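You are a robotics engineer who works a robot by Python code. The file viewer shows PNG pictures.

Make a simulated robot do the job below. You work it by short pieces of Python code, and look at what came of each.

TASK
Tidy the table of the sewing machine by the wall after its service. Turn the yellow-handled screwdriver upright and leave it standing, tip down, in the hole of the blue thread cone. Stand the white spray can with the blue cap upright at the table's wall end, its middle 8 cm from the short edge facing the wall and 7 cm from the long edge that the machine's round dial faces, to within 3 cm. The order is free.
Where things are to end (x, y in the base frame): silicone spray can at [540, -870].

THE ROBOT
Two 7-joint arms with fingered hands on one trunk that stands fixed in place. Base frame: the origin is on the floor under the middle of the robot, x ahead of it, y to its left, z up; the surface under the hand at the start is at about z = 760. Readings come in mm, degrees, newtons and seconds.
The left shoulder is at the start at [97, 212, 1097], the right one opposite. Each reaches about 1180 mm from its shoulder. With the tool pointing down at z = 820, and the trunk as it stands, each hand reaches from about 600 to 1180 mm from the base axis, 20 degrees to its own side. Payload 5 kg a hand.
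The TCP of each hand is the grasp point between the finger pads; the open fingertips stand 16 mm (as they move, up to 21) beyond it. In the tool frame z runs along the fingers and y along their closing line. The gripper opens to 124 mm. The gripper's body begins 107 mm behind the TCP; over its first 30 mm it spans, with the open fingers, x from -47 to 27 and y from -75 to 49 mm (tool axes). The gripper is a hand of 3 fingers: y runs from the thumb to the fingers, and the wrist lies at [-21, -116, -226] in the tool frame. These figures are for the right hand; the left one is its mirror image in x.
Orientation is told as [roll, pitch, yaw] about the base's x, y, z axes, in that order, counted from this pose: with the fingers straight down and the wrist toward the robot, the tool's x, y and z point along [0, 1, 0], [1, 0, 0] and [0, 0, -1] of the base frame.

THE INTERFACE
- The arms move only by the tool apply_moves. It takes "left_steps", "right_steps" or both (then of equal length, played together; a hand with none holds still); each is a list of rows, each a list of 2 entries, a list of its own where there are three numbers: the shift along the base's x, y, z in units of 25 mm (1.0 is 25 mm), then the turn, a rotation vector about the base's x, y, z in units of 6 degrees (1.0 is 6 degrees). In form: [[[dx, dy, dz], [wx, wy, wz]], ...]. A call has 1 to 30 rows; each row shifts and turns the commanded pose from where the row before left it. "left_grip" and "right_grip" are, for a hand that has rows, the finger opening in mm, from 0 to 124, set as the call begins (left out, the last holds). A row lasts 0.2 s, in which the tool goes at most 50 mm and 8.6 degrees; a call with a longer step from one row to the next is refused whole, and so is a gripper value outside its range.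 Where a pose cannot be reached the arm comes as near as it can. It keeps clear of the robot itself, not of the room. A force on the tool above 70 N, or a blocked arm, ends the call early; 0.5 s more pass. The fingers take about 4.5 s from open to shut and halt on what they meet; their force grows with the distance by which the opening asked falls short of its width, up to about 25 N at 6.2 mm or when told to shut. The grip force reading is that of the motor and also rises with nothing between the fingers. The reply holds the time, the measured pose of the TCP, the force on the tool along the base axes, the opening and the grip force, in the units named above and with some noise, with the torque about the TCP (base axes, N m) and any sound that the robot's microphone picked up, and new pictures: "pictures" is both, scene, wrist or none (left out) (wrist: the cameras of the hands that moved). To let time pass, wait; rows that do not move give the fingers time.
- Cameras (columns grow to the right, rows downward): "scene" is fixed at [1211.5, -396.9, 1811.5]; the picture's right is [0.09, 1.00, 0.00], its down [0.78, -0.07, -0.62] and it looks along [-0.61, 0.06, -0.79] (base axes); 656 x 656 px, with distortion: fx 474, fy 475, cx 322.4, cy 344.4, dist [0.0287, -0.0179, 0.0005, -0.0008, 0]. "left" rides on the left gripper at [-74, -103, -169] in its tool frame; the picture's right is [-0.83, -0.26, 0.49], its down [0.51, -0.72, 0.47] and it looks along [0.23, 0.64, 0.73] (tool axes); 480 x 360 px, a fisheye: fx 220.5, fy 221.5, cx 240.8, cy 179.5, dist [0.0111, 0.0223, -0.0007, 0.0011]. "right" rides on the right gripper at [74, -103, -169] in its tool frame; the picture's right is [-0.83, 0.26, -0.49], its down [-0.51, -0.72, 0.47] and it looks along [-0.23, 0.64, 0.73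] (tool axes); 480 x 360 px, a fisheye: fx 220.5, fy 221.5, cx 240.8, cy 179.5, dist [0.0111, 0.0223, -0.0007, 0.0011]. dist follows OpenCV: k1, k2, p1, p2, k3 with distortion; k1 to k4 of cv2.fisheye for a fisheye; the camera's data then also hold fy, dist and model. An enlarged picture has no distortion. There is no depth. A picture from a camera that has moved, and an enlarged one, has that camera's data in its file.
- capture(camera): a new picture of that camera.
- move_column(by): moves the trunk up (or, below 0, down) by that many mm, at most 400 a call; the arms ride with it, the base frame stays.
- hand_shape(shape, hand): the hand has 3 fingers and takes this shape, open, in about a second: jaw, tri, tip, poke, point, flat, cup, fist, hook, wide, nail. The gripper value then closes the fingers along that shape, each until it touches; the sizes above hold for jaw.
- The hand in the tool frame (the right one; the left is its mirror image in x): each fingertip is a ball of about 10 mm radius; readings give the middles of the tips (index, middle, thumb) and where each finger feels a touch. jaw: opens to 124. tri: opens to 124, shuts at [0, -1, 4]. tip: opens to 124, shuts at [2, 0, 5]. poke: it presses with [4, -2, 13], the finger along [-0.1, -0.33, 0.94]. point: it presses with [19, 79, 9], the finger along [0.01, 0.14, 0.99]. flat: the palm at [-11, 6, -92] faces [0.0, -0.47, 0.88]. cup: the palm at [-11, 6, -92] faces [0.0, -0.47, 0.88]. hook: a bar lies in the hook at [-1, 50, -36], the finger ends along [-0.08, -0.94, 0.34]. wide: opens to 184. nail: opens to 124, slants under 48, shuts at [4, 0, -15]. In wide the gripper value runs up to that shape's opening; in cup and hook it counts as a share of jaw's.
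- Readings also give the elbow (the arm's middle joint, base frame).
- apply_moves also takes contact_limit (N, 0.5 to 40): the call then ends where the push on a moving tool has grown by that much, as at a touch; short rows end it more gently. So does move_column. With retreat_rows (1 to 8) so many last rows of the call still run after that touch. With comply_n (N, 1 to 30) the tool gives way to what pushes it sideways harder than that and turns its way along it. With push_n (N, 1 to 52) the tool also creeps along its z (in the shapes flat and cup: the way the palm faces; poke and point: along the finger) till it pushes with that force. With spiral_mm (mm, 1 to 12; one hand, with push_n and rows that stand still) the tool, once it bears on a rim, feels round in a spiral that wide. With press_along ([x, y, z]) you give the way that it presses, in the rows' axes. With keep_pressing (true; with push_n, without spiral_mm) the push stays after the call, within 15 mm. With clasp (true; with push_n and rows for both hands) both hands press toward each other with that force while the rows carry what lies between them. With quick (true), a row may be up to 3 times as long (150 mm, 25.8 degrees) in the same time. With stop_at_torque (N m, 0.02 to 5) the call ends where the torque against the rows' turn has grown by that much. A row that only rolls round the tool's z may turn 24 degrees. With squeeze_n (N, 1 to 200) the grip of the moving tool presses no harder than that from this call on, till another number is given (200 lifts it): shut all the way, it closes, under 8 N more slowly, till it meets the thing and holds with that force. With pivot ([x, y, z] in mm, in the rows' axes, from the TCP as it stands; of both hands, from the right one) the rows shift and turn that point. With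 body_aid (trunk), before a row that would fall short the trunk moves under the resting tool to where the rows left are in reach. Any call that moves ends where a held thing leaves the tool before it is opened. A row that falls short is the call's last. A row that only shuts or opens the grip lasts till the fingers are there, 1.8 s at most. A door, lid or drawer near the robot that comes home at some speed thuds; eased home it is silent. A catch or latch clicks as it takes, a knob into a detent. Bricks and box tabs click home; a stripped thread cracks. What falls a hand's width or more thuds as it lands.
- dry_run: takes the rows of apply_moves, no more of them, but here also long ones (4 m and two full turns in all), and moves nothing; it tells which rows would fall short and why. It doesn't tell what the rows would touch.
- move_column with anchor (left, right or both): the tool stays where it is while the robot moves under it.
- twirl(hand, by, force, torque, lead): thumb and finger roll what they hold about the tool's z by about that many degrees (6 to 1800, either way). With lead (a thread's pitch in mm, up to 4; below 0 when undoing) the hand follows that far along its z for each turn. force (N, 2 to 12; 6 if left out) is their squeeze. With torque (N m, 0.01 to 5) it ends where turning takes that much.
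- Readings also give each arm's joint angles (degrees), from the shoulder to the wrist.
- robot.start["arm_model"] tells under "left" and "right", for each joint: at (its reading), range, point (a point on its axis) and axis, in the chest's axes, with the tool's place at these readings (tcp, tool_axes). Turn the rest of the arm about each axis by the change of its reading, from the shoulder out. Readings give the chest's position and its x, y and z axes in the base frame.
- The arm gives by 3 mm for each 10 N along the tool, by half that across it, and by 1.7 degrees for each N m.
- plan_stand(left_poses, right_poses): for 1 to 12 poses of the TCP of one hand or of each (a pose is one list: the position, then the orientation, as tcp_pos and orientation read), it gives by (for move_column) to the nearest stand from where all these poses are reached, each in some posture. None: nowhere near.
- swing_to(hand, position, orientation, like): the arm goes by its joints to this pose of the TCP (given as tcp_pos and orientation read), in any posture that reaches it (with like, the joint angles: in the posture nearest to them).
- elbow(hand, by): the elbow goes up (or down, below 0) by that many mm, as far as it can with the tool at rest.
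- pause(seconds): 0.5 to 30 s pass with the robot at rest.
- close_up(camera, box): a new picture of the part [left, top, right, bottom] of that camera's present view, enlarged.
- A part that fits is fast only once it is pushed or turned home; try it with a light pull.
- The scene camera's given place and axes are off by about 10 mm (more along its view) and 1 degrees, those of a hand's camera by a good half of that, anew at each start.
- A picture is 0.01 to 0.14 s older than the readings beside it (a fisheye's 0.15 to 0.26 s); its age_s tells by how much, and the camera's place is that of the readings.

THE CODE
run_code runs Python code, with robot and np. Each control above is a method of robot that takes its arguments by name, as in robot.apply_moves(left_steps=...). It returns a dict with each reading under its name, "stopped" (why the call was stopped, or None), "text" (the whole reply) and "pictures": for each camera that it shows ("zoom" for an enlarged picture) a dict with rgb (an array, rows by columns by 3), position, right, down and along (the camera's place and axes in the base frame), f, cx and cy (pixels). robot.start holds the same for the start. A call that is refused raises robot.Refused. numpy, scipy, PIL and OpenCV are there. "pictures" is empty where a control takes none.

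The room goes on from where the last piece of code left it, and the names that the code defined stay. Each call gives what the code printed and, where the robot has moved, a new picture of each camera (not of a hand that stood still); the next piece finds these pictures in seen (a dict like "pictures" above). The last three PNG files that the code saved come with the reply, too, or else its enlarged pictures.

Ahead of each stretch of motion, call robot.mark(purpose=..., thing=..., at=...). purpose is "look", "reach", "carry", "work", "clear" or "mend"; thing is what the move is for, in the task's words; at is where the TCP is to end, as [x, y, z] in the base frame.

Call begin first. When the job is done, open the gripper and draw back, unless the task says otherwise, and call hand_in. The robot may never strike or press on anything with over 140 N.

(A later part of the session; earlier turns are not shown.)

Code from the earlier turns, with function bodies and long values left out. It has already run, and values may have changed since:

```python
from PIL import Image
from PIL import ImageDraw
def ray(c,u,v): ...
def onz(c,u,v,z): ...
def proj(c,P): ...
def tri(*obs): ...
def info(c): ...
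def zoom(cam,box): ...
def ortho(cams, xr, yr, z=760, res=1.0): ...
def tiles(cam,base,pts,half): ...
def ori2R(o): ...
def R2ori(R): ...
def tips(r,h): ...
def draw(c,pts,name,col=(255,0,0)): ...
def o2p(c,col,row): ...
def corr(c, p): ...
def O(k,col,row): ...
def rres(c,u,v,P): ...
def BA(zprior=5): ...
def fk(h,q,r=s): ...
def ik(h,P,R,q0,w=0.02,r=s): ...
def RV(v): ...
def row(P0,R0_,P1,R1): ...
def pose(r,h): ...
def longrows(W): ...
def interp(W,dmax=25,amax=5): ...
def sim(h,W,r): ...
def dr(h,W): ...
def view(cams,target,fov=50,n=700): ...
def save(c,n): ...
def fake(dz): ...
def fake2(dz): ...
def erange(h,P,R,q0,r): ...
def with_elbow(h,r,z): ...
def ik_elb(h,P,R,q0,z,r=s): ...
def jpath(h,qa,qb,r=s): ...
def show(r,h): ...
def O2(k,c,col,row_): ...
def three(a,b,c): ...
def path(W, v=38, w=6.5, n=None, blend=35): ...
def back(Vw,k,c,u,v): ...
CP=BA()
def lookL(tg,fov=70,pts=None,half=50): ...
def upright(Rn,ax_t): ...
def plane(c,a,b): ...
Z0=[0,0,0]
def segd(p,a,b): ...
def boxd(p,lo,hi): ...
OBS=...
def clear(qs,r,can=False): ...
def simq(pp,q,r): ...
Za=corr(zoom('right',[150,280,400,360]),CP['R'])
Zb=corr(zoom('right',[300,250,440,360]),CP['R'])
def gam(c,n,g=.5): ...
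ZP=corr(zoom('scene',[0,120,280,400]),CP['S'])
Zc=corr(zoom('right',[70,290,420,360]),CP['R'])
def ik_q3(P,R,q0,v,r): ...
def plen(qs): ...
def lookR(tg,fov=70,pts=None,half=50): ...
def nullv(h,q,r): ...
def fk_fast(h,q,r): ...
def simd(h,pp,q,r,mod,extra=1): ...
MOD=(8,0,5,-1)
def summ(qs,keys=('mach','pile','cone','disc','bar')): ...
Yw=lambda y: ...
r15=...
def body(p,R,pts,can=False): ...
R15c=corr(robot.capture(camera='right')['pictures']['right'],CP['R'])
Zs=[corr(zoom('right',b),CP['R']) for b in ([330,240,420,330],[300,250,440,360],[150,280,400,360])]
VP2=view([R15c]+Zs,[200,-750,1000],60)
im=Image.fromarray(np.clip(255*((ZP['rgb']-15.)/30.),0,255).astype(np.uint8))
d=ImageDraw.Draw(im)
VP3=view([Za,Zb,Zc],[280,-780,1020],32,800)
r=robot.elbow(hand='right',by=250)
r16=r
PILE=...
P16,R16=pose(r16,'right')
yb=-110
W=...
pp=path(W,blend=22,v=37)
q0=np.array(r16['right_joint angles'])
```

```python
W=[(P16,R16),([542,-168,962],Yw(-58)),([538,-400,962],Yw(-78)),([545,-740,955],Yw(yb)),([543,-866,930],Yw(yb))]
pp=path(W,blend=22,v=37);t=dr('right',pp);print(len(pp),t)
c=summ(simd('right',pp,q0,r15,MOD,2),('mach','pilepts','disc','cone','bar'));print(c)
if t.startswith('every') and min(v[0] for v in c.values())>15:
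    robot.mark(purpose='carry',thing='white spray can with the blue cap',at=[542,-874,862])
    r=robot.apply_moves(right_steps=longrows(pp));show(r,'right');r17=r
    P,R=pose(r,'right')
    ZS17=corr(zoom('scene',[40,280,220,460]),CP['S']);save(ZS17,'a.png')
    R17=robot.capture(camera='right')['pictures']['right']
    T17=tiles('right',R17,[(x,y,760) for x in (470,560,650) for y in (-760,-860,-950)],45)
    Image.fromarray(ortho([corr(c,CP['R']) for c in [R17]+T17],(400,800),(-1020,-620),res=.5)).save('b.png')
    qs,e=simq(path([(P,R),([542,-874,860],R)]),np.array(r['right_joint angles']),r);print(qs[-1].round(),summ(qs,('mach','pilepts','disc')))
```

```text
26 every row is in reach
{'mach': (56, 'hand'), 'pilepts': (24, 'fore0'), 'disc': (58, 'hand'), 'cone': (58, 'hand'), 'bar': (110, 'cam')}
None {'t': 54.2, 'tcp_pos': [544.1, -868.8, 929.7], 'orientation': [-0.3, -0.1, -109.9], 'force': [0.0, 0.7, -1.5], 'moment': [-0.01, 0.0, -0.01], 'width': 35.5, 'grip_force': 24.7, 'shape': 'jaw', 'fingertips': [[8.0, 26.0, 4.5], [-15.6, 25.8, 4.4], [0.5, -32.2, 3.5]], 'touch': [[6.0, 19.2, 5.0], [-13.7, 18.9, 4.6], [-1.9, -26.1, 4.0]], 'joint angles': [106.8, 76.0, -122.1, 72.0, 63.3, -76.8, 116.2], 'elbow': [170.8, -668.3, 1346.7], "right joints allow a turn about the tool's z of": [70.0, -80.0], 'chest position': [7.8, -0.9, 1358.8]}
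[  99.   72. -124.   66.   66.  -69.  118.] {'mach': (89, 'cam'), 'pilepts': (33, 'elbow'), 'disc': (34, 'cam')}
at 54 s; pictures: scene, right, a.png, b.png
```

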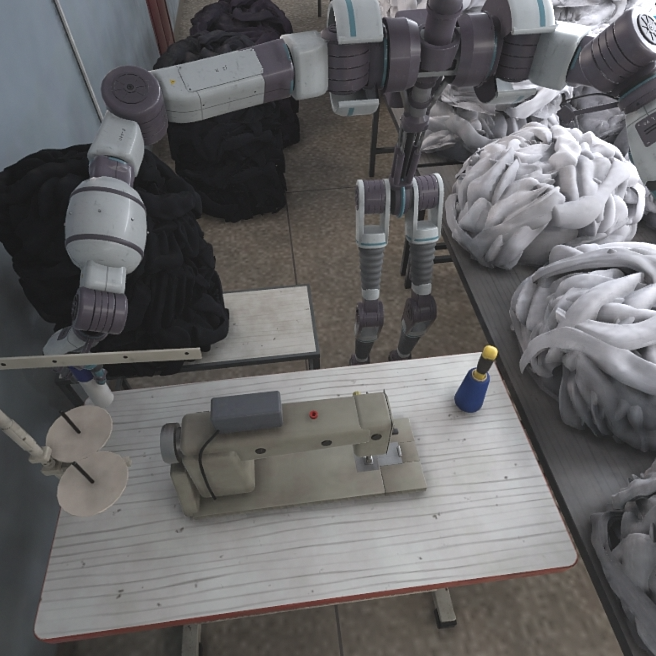

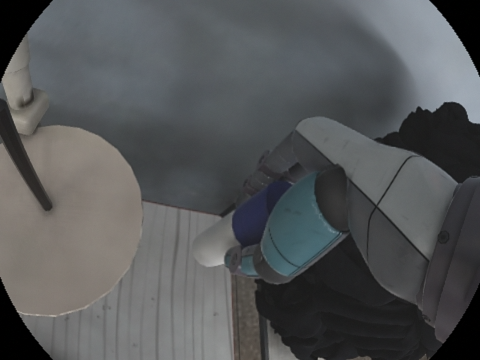

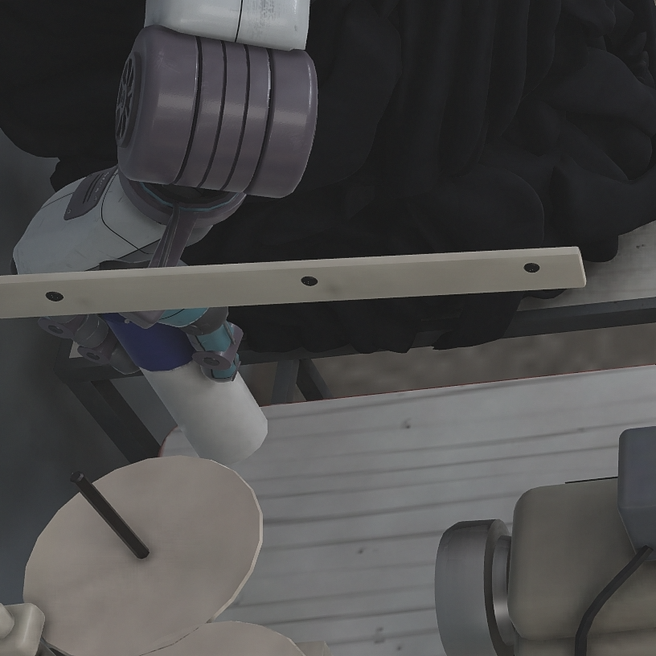

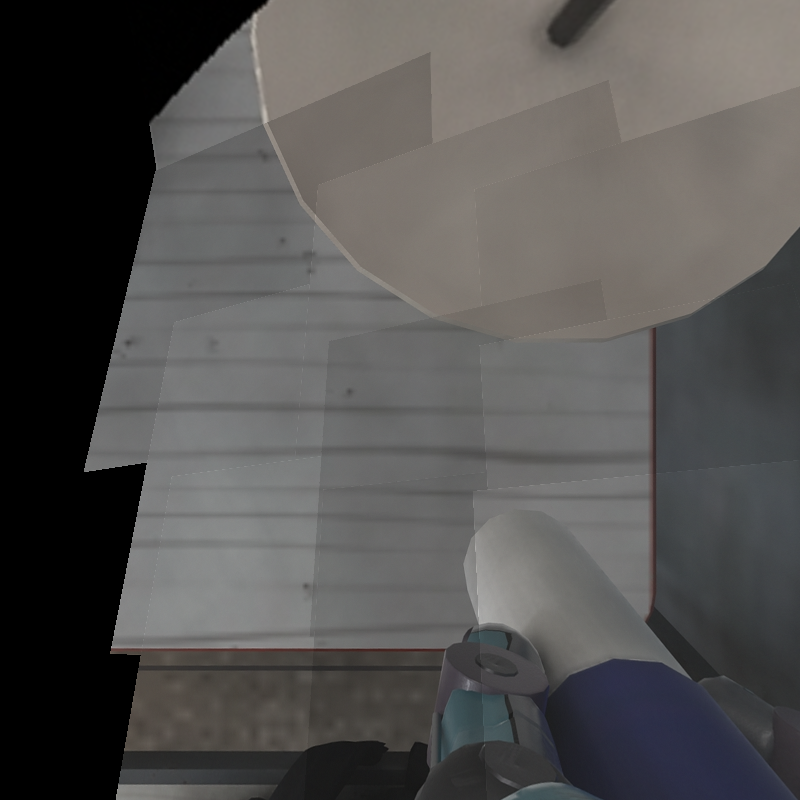

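```python
P,R=pose(r17,'right')
robot.mark(purpose='carry',thing='white spray can with the blue cap',at=[543,-873,862])
r=robot.apply_moves(right_steps=longrows(path([(P,R),([543,-873,875],Yw(-110))],n=4)));show(r,'right')
if r['stopped'] is None:
    r=robot.apply_moves(right_steps=[[[0,0,-4/25],Z0]]*2+[[[0,0,-2/25],Z0]]*8,contact_limit=3);show(r,'right')
r18=r
P,R=pose(r,'right')
V18=lookR(P-[0,0,30],60,[P-[0,0,90],P+[0,0,20]]);save(V18,'a.png')
ZS18=corr(zoom('scene',[60,350,170,460]),CP['S']);save(ZS18,'b.png')
```

```text
None {'t': 55.4, 'tcp_pos': [543.9, -871.2, 874.0], 'orientation': [0.2, -0.1, -109.8], 'force': [0.0, 0.2, -1.5], 'moment': [0.01, 0.0, 0.01], 'width': 34.7, 'grip_force': 25.3, 'shape': 'jaw', 'fingertips': [[8.5, 24.9, 5.0], [-15.4, 25.5, 4.8], [0.5, -32.2, 3.5]], 'touch': [[6.1, 19.4, 5.3], [-12.7, 19.2, 4.9], [-2.0, -26.1, 4.0]], 'joint angles': [100.0, 73.1, -121.8, 68.0, 64.7, -70.8, 118.6], 'elbow': [191.5, -661.9, 1326.1], "right joints allow a turn about the tool's z of": [60.0, -70.0], 'chest position': [7.9, -1.0, 1358.8]}
stopped in row 6 (right hand): the force on the tool changed by as much as was asked; the commanded pose now lies on the row's line, as far along as the tool got {'t': 57.2, 'tcp_pos': [542.9, -870.7, 862.2], 'orientation': [0.2, -0.1, -109.8], 'force': [-0.4, -0.4, -0.1], 'moment': [0.01, 0.03, 0.02], 'width': 34.8, 'grip_force': 24.6, 'shape': 'jaw', 'fingertips': [[8.5, 24.9, 5.0], [-15.4, 25.5, 4.8], [0.7, -32.8, 4.6]], 'touch': [[6.9, 19.0, 5.1], [-12.6, 18.7, 4.7], [-1.1, -25.9, 3.5]], 'joint angles': [98.3, 72.4, -121.5, 66.8, 65.2, -69.6, 118.9], 'elbow': [198.0, -657.3, 1322.0], "right joints allow a turn about the tool's z of": [60.0, -70.0], 'chest position': [8.1, -1.0, 1358.7]}
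at 57 s; pictures: scene, right, a.png, b.png
```

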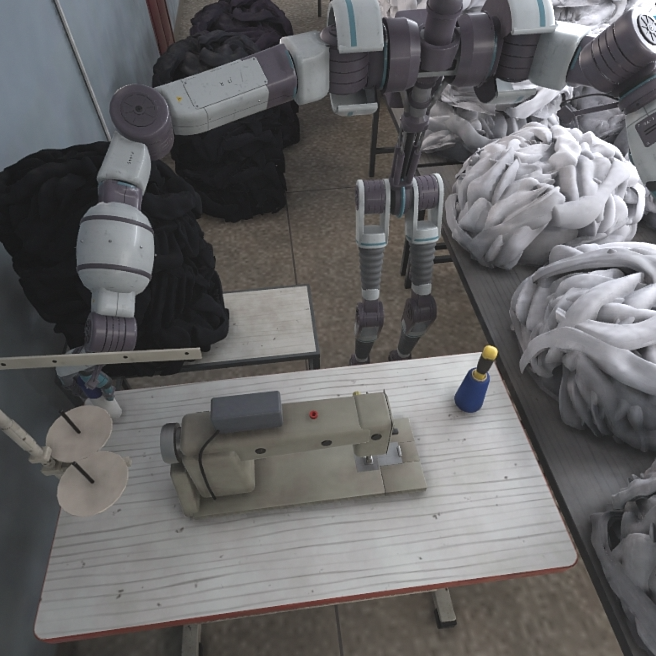

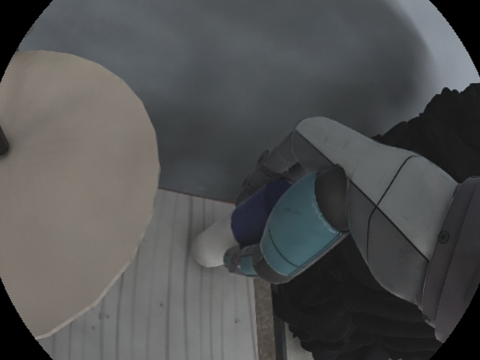

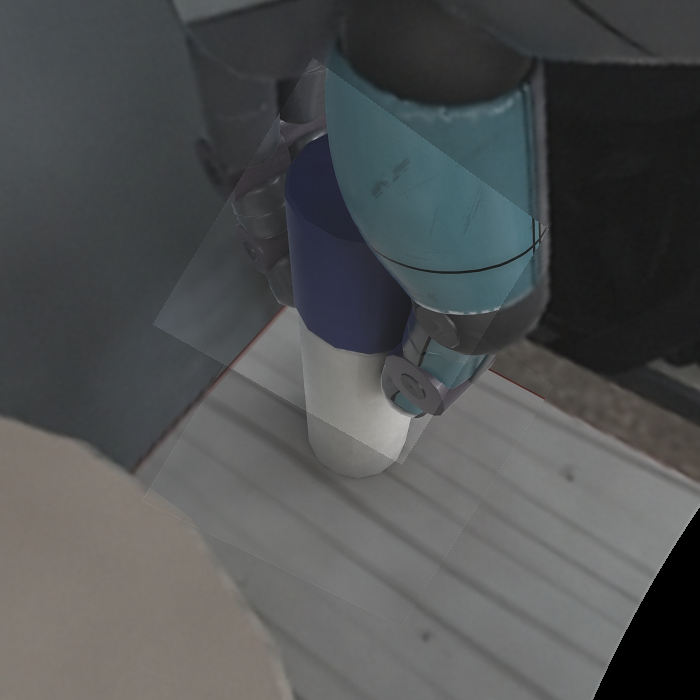

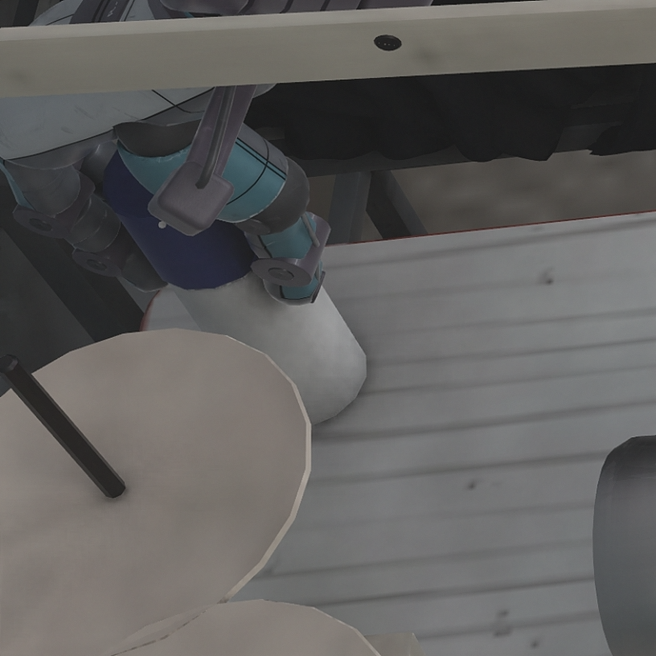

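```python
robot.mark(purpose='clear',thing='white spray can with the blue cap',at=[540,-760,1050])
r=robot.apply_moves(right_steps=[[Z0,Z0]],right_grip=90);show(r,'right');r19=r
P,R=pose(r,'right')
V18=lookR(P-[0,0,30],60,[P-[0,0,90],P+[0,0,20]]);save(V18,'a.png')
for E,yy in (([540,-760,1050],-110),([545,-680,1040],-110),([545,-600,1040],-95)):
    pp=path([(P,R),(P+[0,0,120],R),(E,Yw(yy))],blend=22)
    qs=simd('right',pp,np.array(r['right_joint angles']),r,MOD,2);c=clear(qs,r);print(E,len(pp),qs[-1].round(),fk('right',qs[-1],r)[2][3].round(),{k:c[k] for k in('mach','pilepts','disc','bar')},dr('right',pp))
```

```text
None {'t': 59.1, 'tcp_pos': [542.8, -870.6, 862.3], 'orientation': [0.3, -0.1, -109.8], 'force': [0.6, 0.2, 0.2], 'mean force': [0.03, -0.38, 0.37], 'moment': [0.0, 0.02, -0.02], 'width': 89.3, 'grip_force': 0.1, 'shape': 'jaw', 'fingertips': [[9.1, 54.4, 5.1], [-14.7, 53.1, 4.9], [-0.6, -56.5, 3.3]], 'joint angles': [98.3, 72.4, -121.5, 66.8, 65.1, -69.6, 119.0], 'elbow': [198.0, -657.3, 1322.0], "right joints allow a turn about the tool's z of": [60.0, -70.0], 'chest position': [7.8, -0.9, 1358.7]}
[540, -760, 1050] 10 [ 108.   82. -105.   92.   58.  -99.  120.] [ 125. -682. 1353.] {'mach': (90, 'cam', 0), 'pilepts': (25, 'fore0', 2), 'disc': (39, 'cam', 0), 'bar': (64, 'cam', 8)} every row is in reach
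[545, -680, 1040] 12 [ 106.   80. -105.  100.   60. -103.  129.] [ 145. -678. 1352.] {'mach': (90, 'cam', 0), 'pilepts': (25, 'fore0', 2), 'disc': (39, 'cam', 0), 'bar': (61, 'cam', 12)} every row is in reach
[545, -600, 1040] 14 [ 105.   80. -104.  111.   57. -102.  126.] [ 145. -678. 1350.] {'mach': (90, 'cam', 0), 'pilepts': (25, 'fore0', 2), 'disc': (39, 'cam', 0), 'bar': (81, 'cam', 9)} every row is in reach
at 59 s; pictures: scene, right, a.png
```

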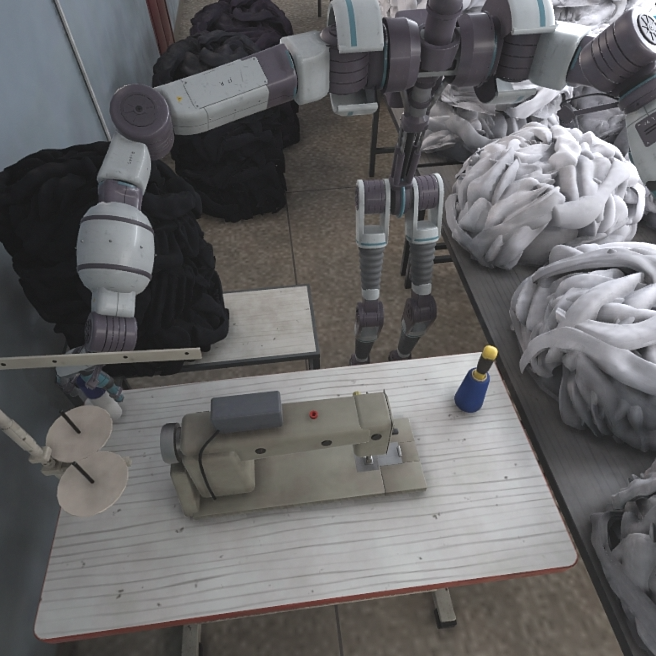

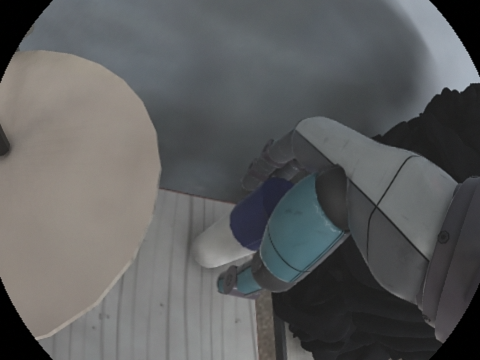

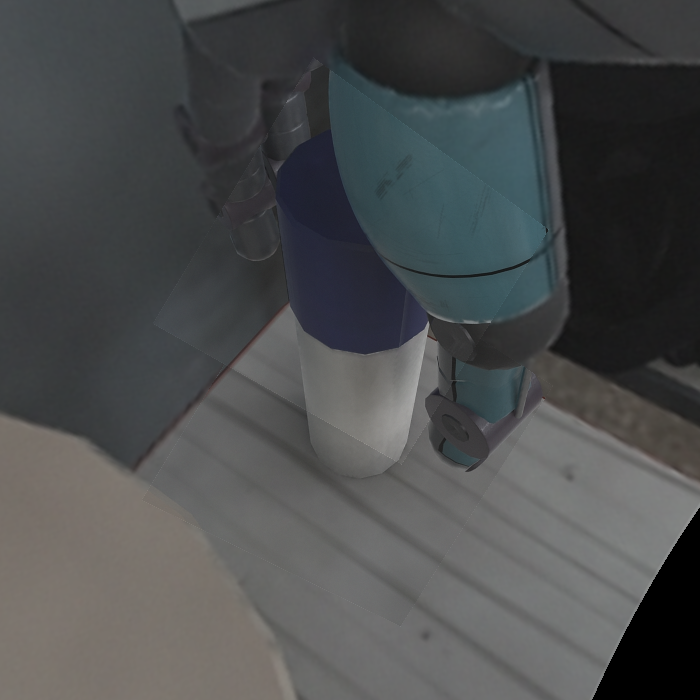

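```python
pp=path([(P,R),(P+[0,0,125],R),([545,-700,1050],R)],blend=22)
robot.mark(purpose='clear',thing='white spray can with the blue cap',at=[545,-700,1050])
r=robot.apply_moves(right_steps=longrows(pp),right_grip=124);show(r,'right');r20=r
R20=robot.capture(camera='right')['pictures']['right']
T20=tiles('right',R20,[(x,y,760) for x in (470,560,650) for y in (-760,-860,-950)]+[(540,-870,900)],35)
V20=view([corr(c,CP['R']) for c in [R20]+T20],[540,-870,840],40);draw(V20,[[540,-870,760],[540,-870,919]],'a.png')
ZS20=corr(zoom('scene',[50,350,160,460]),CP['S']);draw(ZS20,[[540,-870,760],[540,-870,919]],'b.png')
save(zoom('scene',[435,330,525,420]),'c.png')
```

```text
None {'t': 61.8, 'tcp_pos': [545.1, -699.7, 1049.7], 'orientation': [0.4, -0.2, -109.9], 'force': [0.3, 1.2, -0.8], 'moment': [0.01, -0.01, -0.02], 'width': 118.5, 'grip_force': 0.0, 'shape': 'jaw', 'fingertips': [[9.6, 70.7, 4.2], [-14.8, 71.5, 4.1], [-0.2, -71.8, 2.4]], 'joint angles': [114.6, 80.2, -113.3, 98.1, 60.9, -101.1, 127.7], 'elbow': [141.8, -676.7, 1361.1], "right joints allow a turn about the tool's z of": [50.0, -280.0], 'chest position': [7.6, -0.8, 1359.1]}
at 62 s; pictures: scene, right, a.png, b.png, c.png
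```

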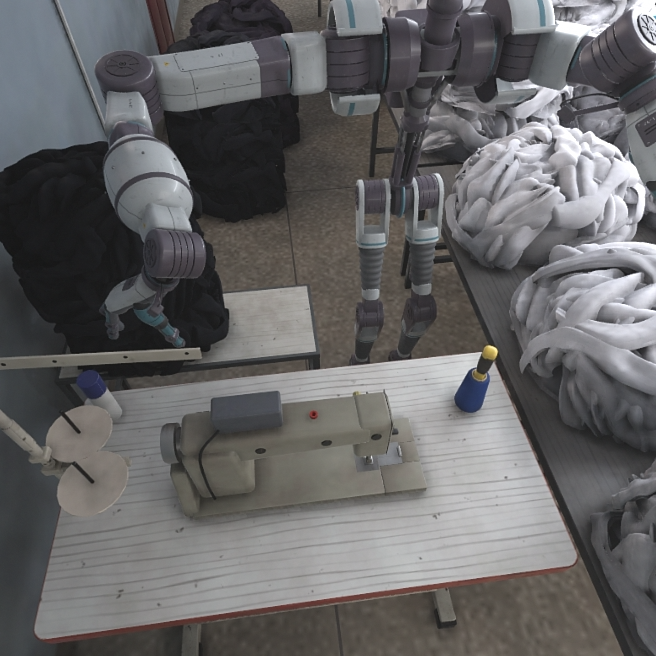

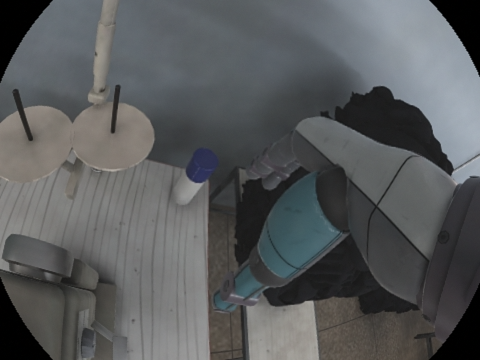

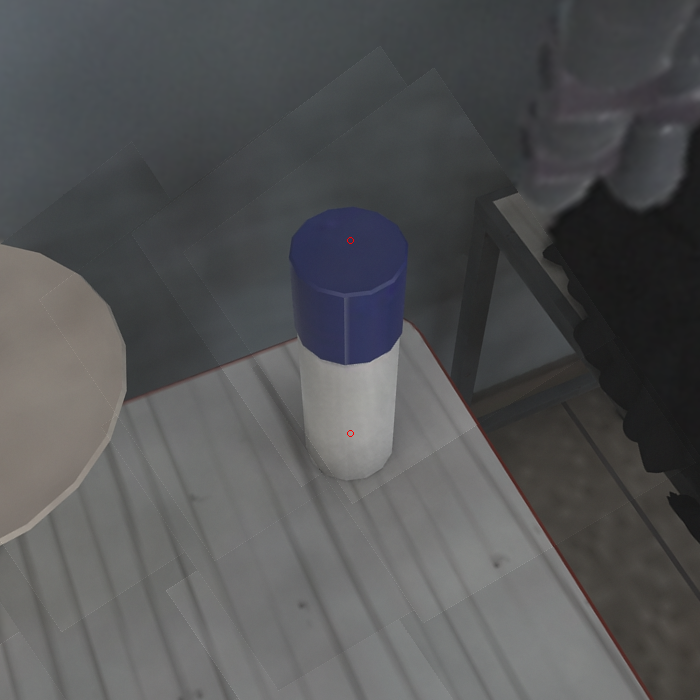

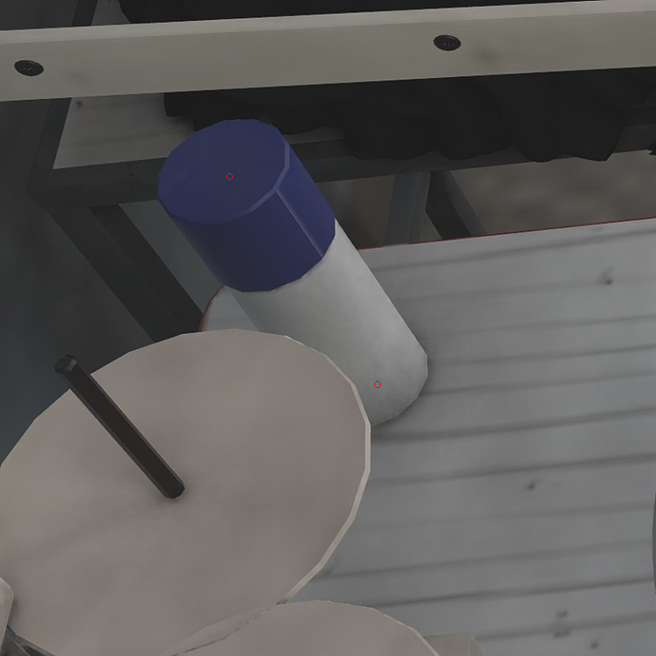

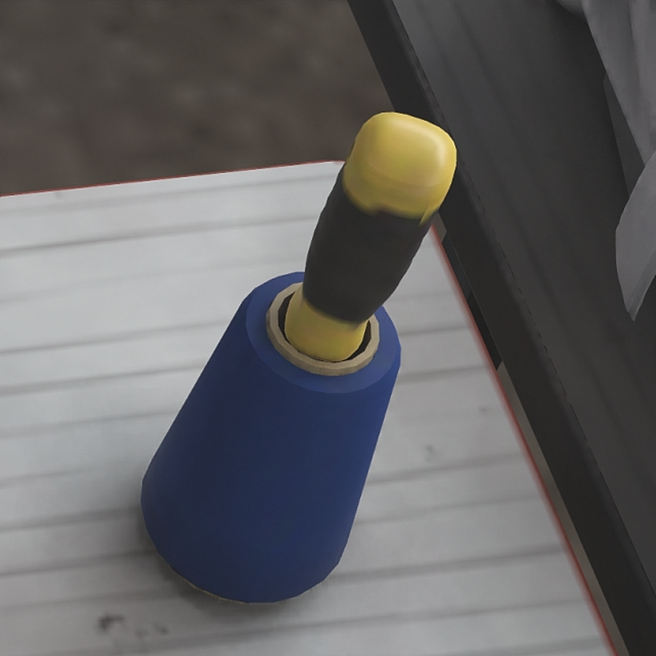

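```python
c1=onz(V20,349,250,920);c2=onz(ZS20,224,171,920);print(c1,c2,tri((V20,349,250),(ZS20,224,171)))
e1=onz(V20,220,367,760);e2=onz(V20,555,548,760);print('to wall edge',c1[1]-e1[1],'to dial-side edge',c1[0]-e2[0])
```

```text
[ 542.90455818 -864.71726608  920.        ] [ 537.77545021 -872.04109141  920.        ] (array([ 540.4, -869.1,  919.3]), [3.4, 3.4])
to wall edge 77.40189744640463 to dial-side edge 69.70770534248152
at 62 s; pictures: none, as the robot has not moved
```

Request:
hand_in()

```text
Handed in.
```

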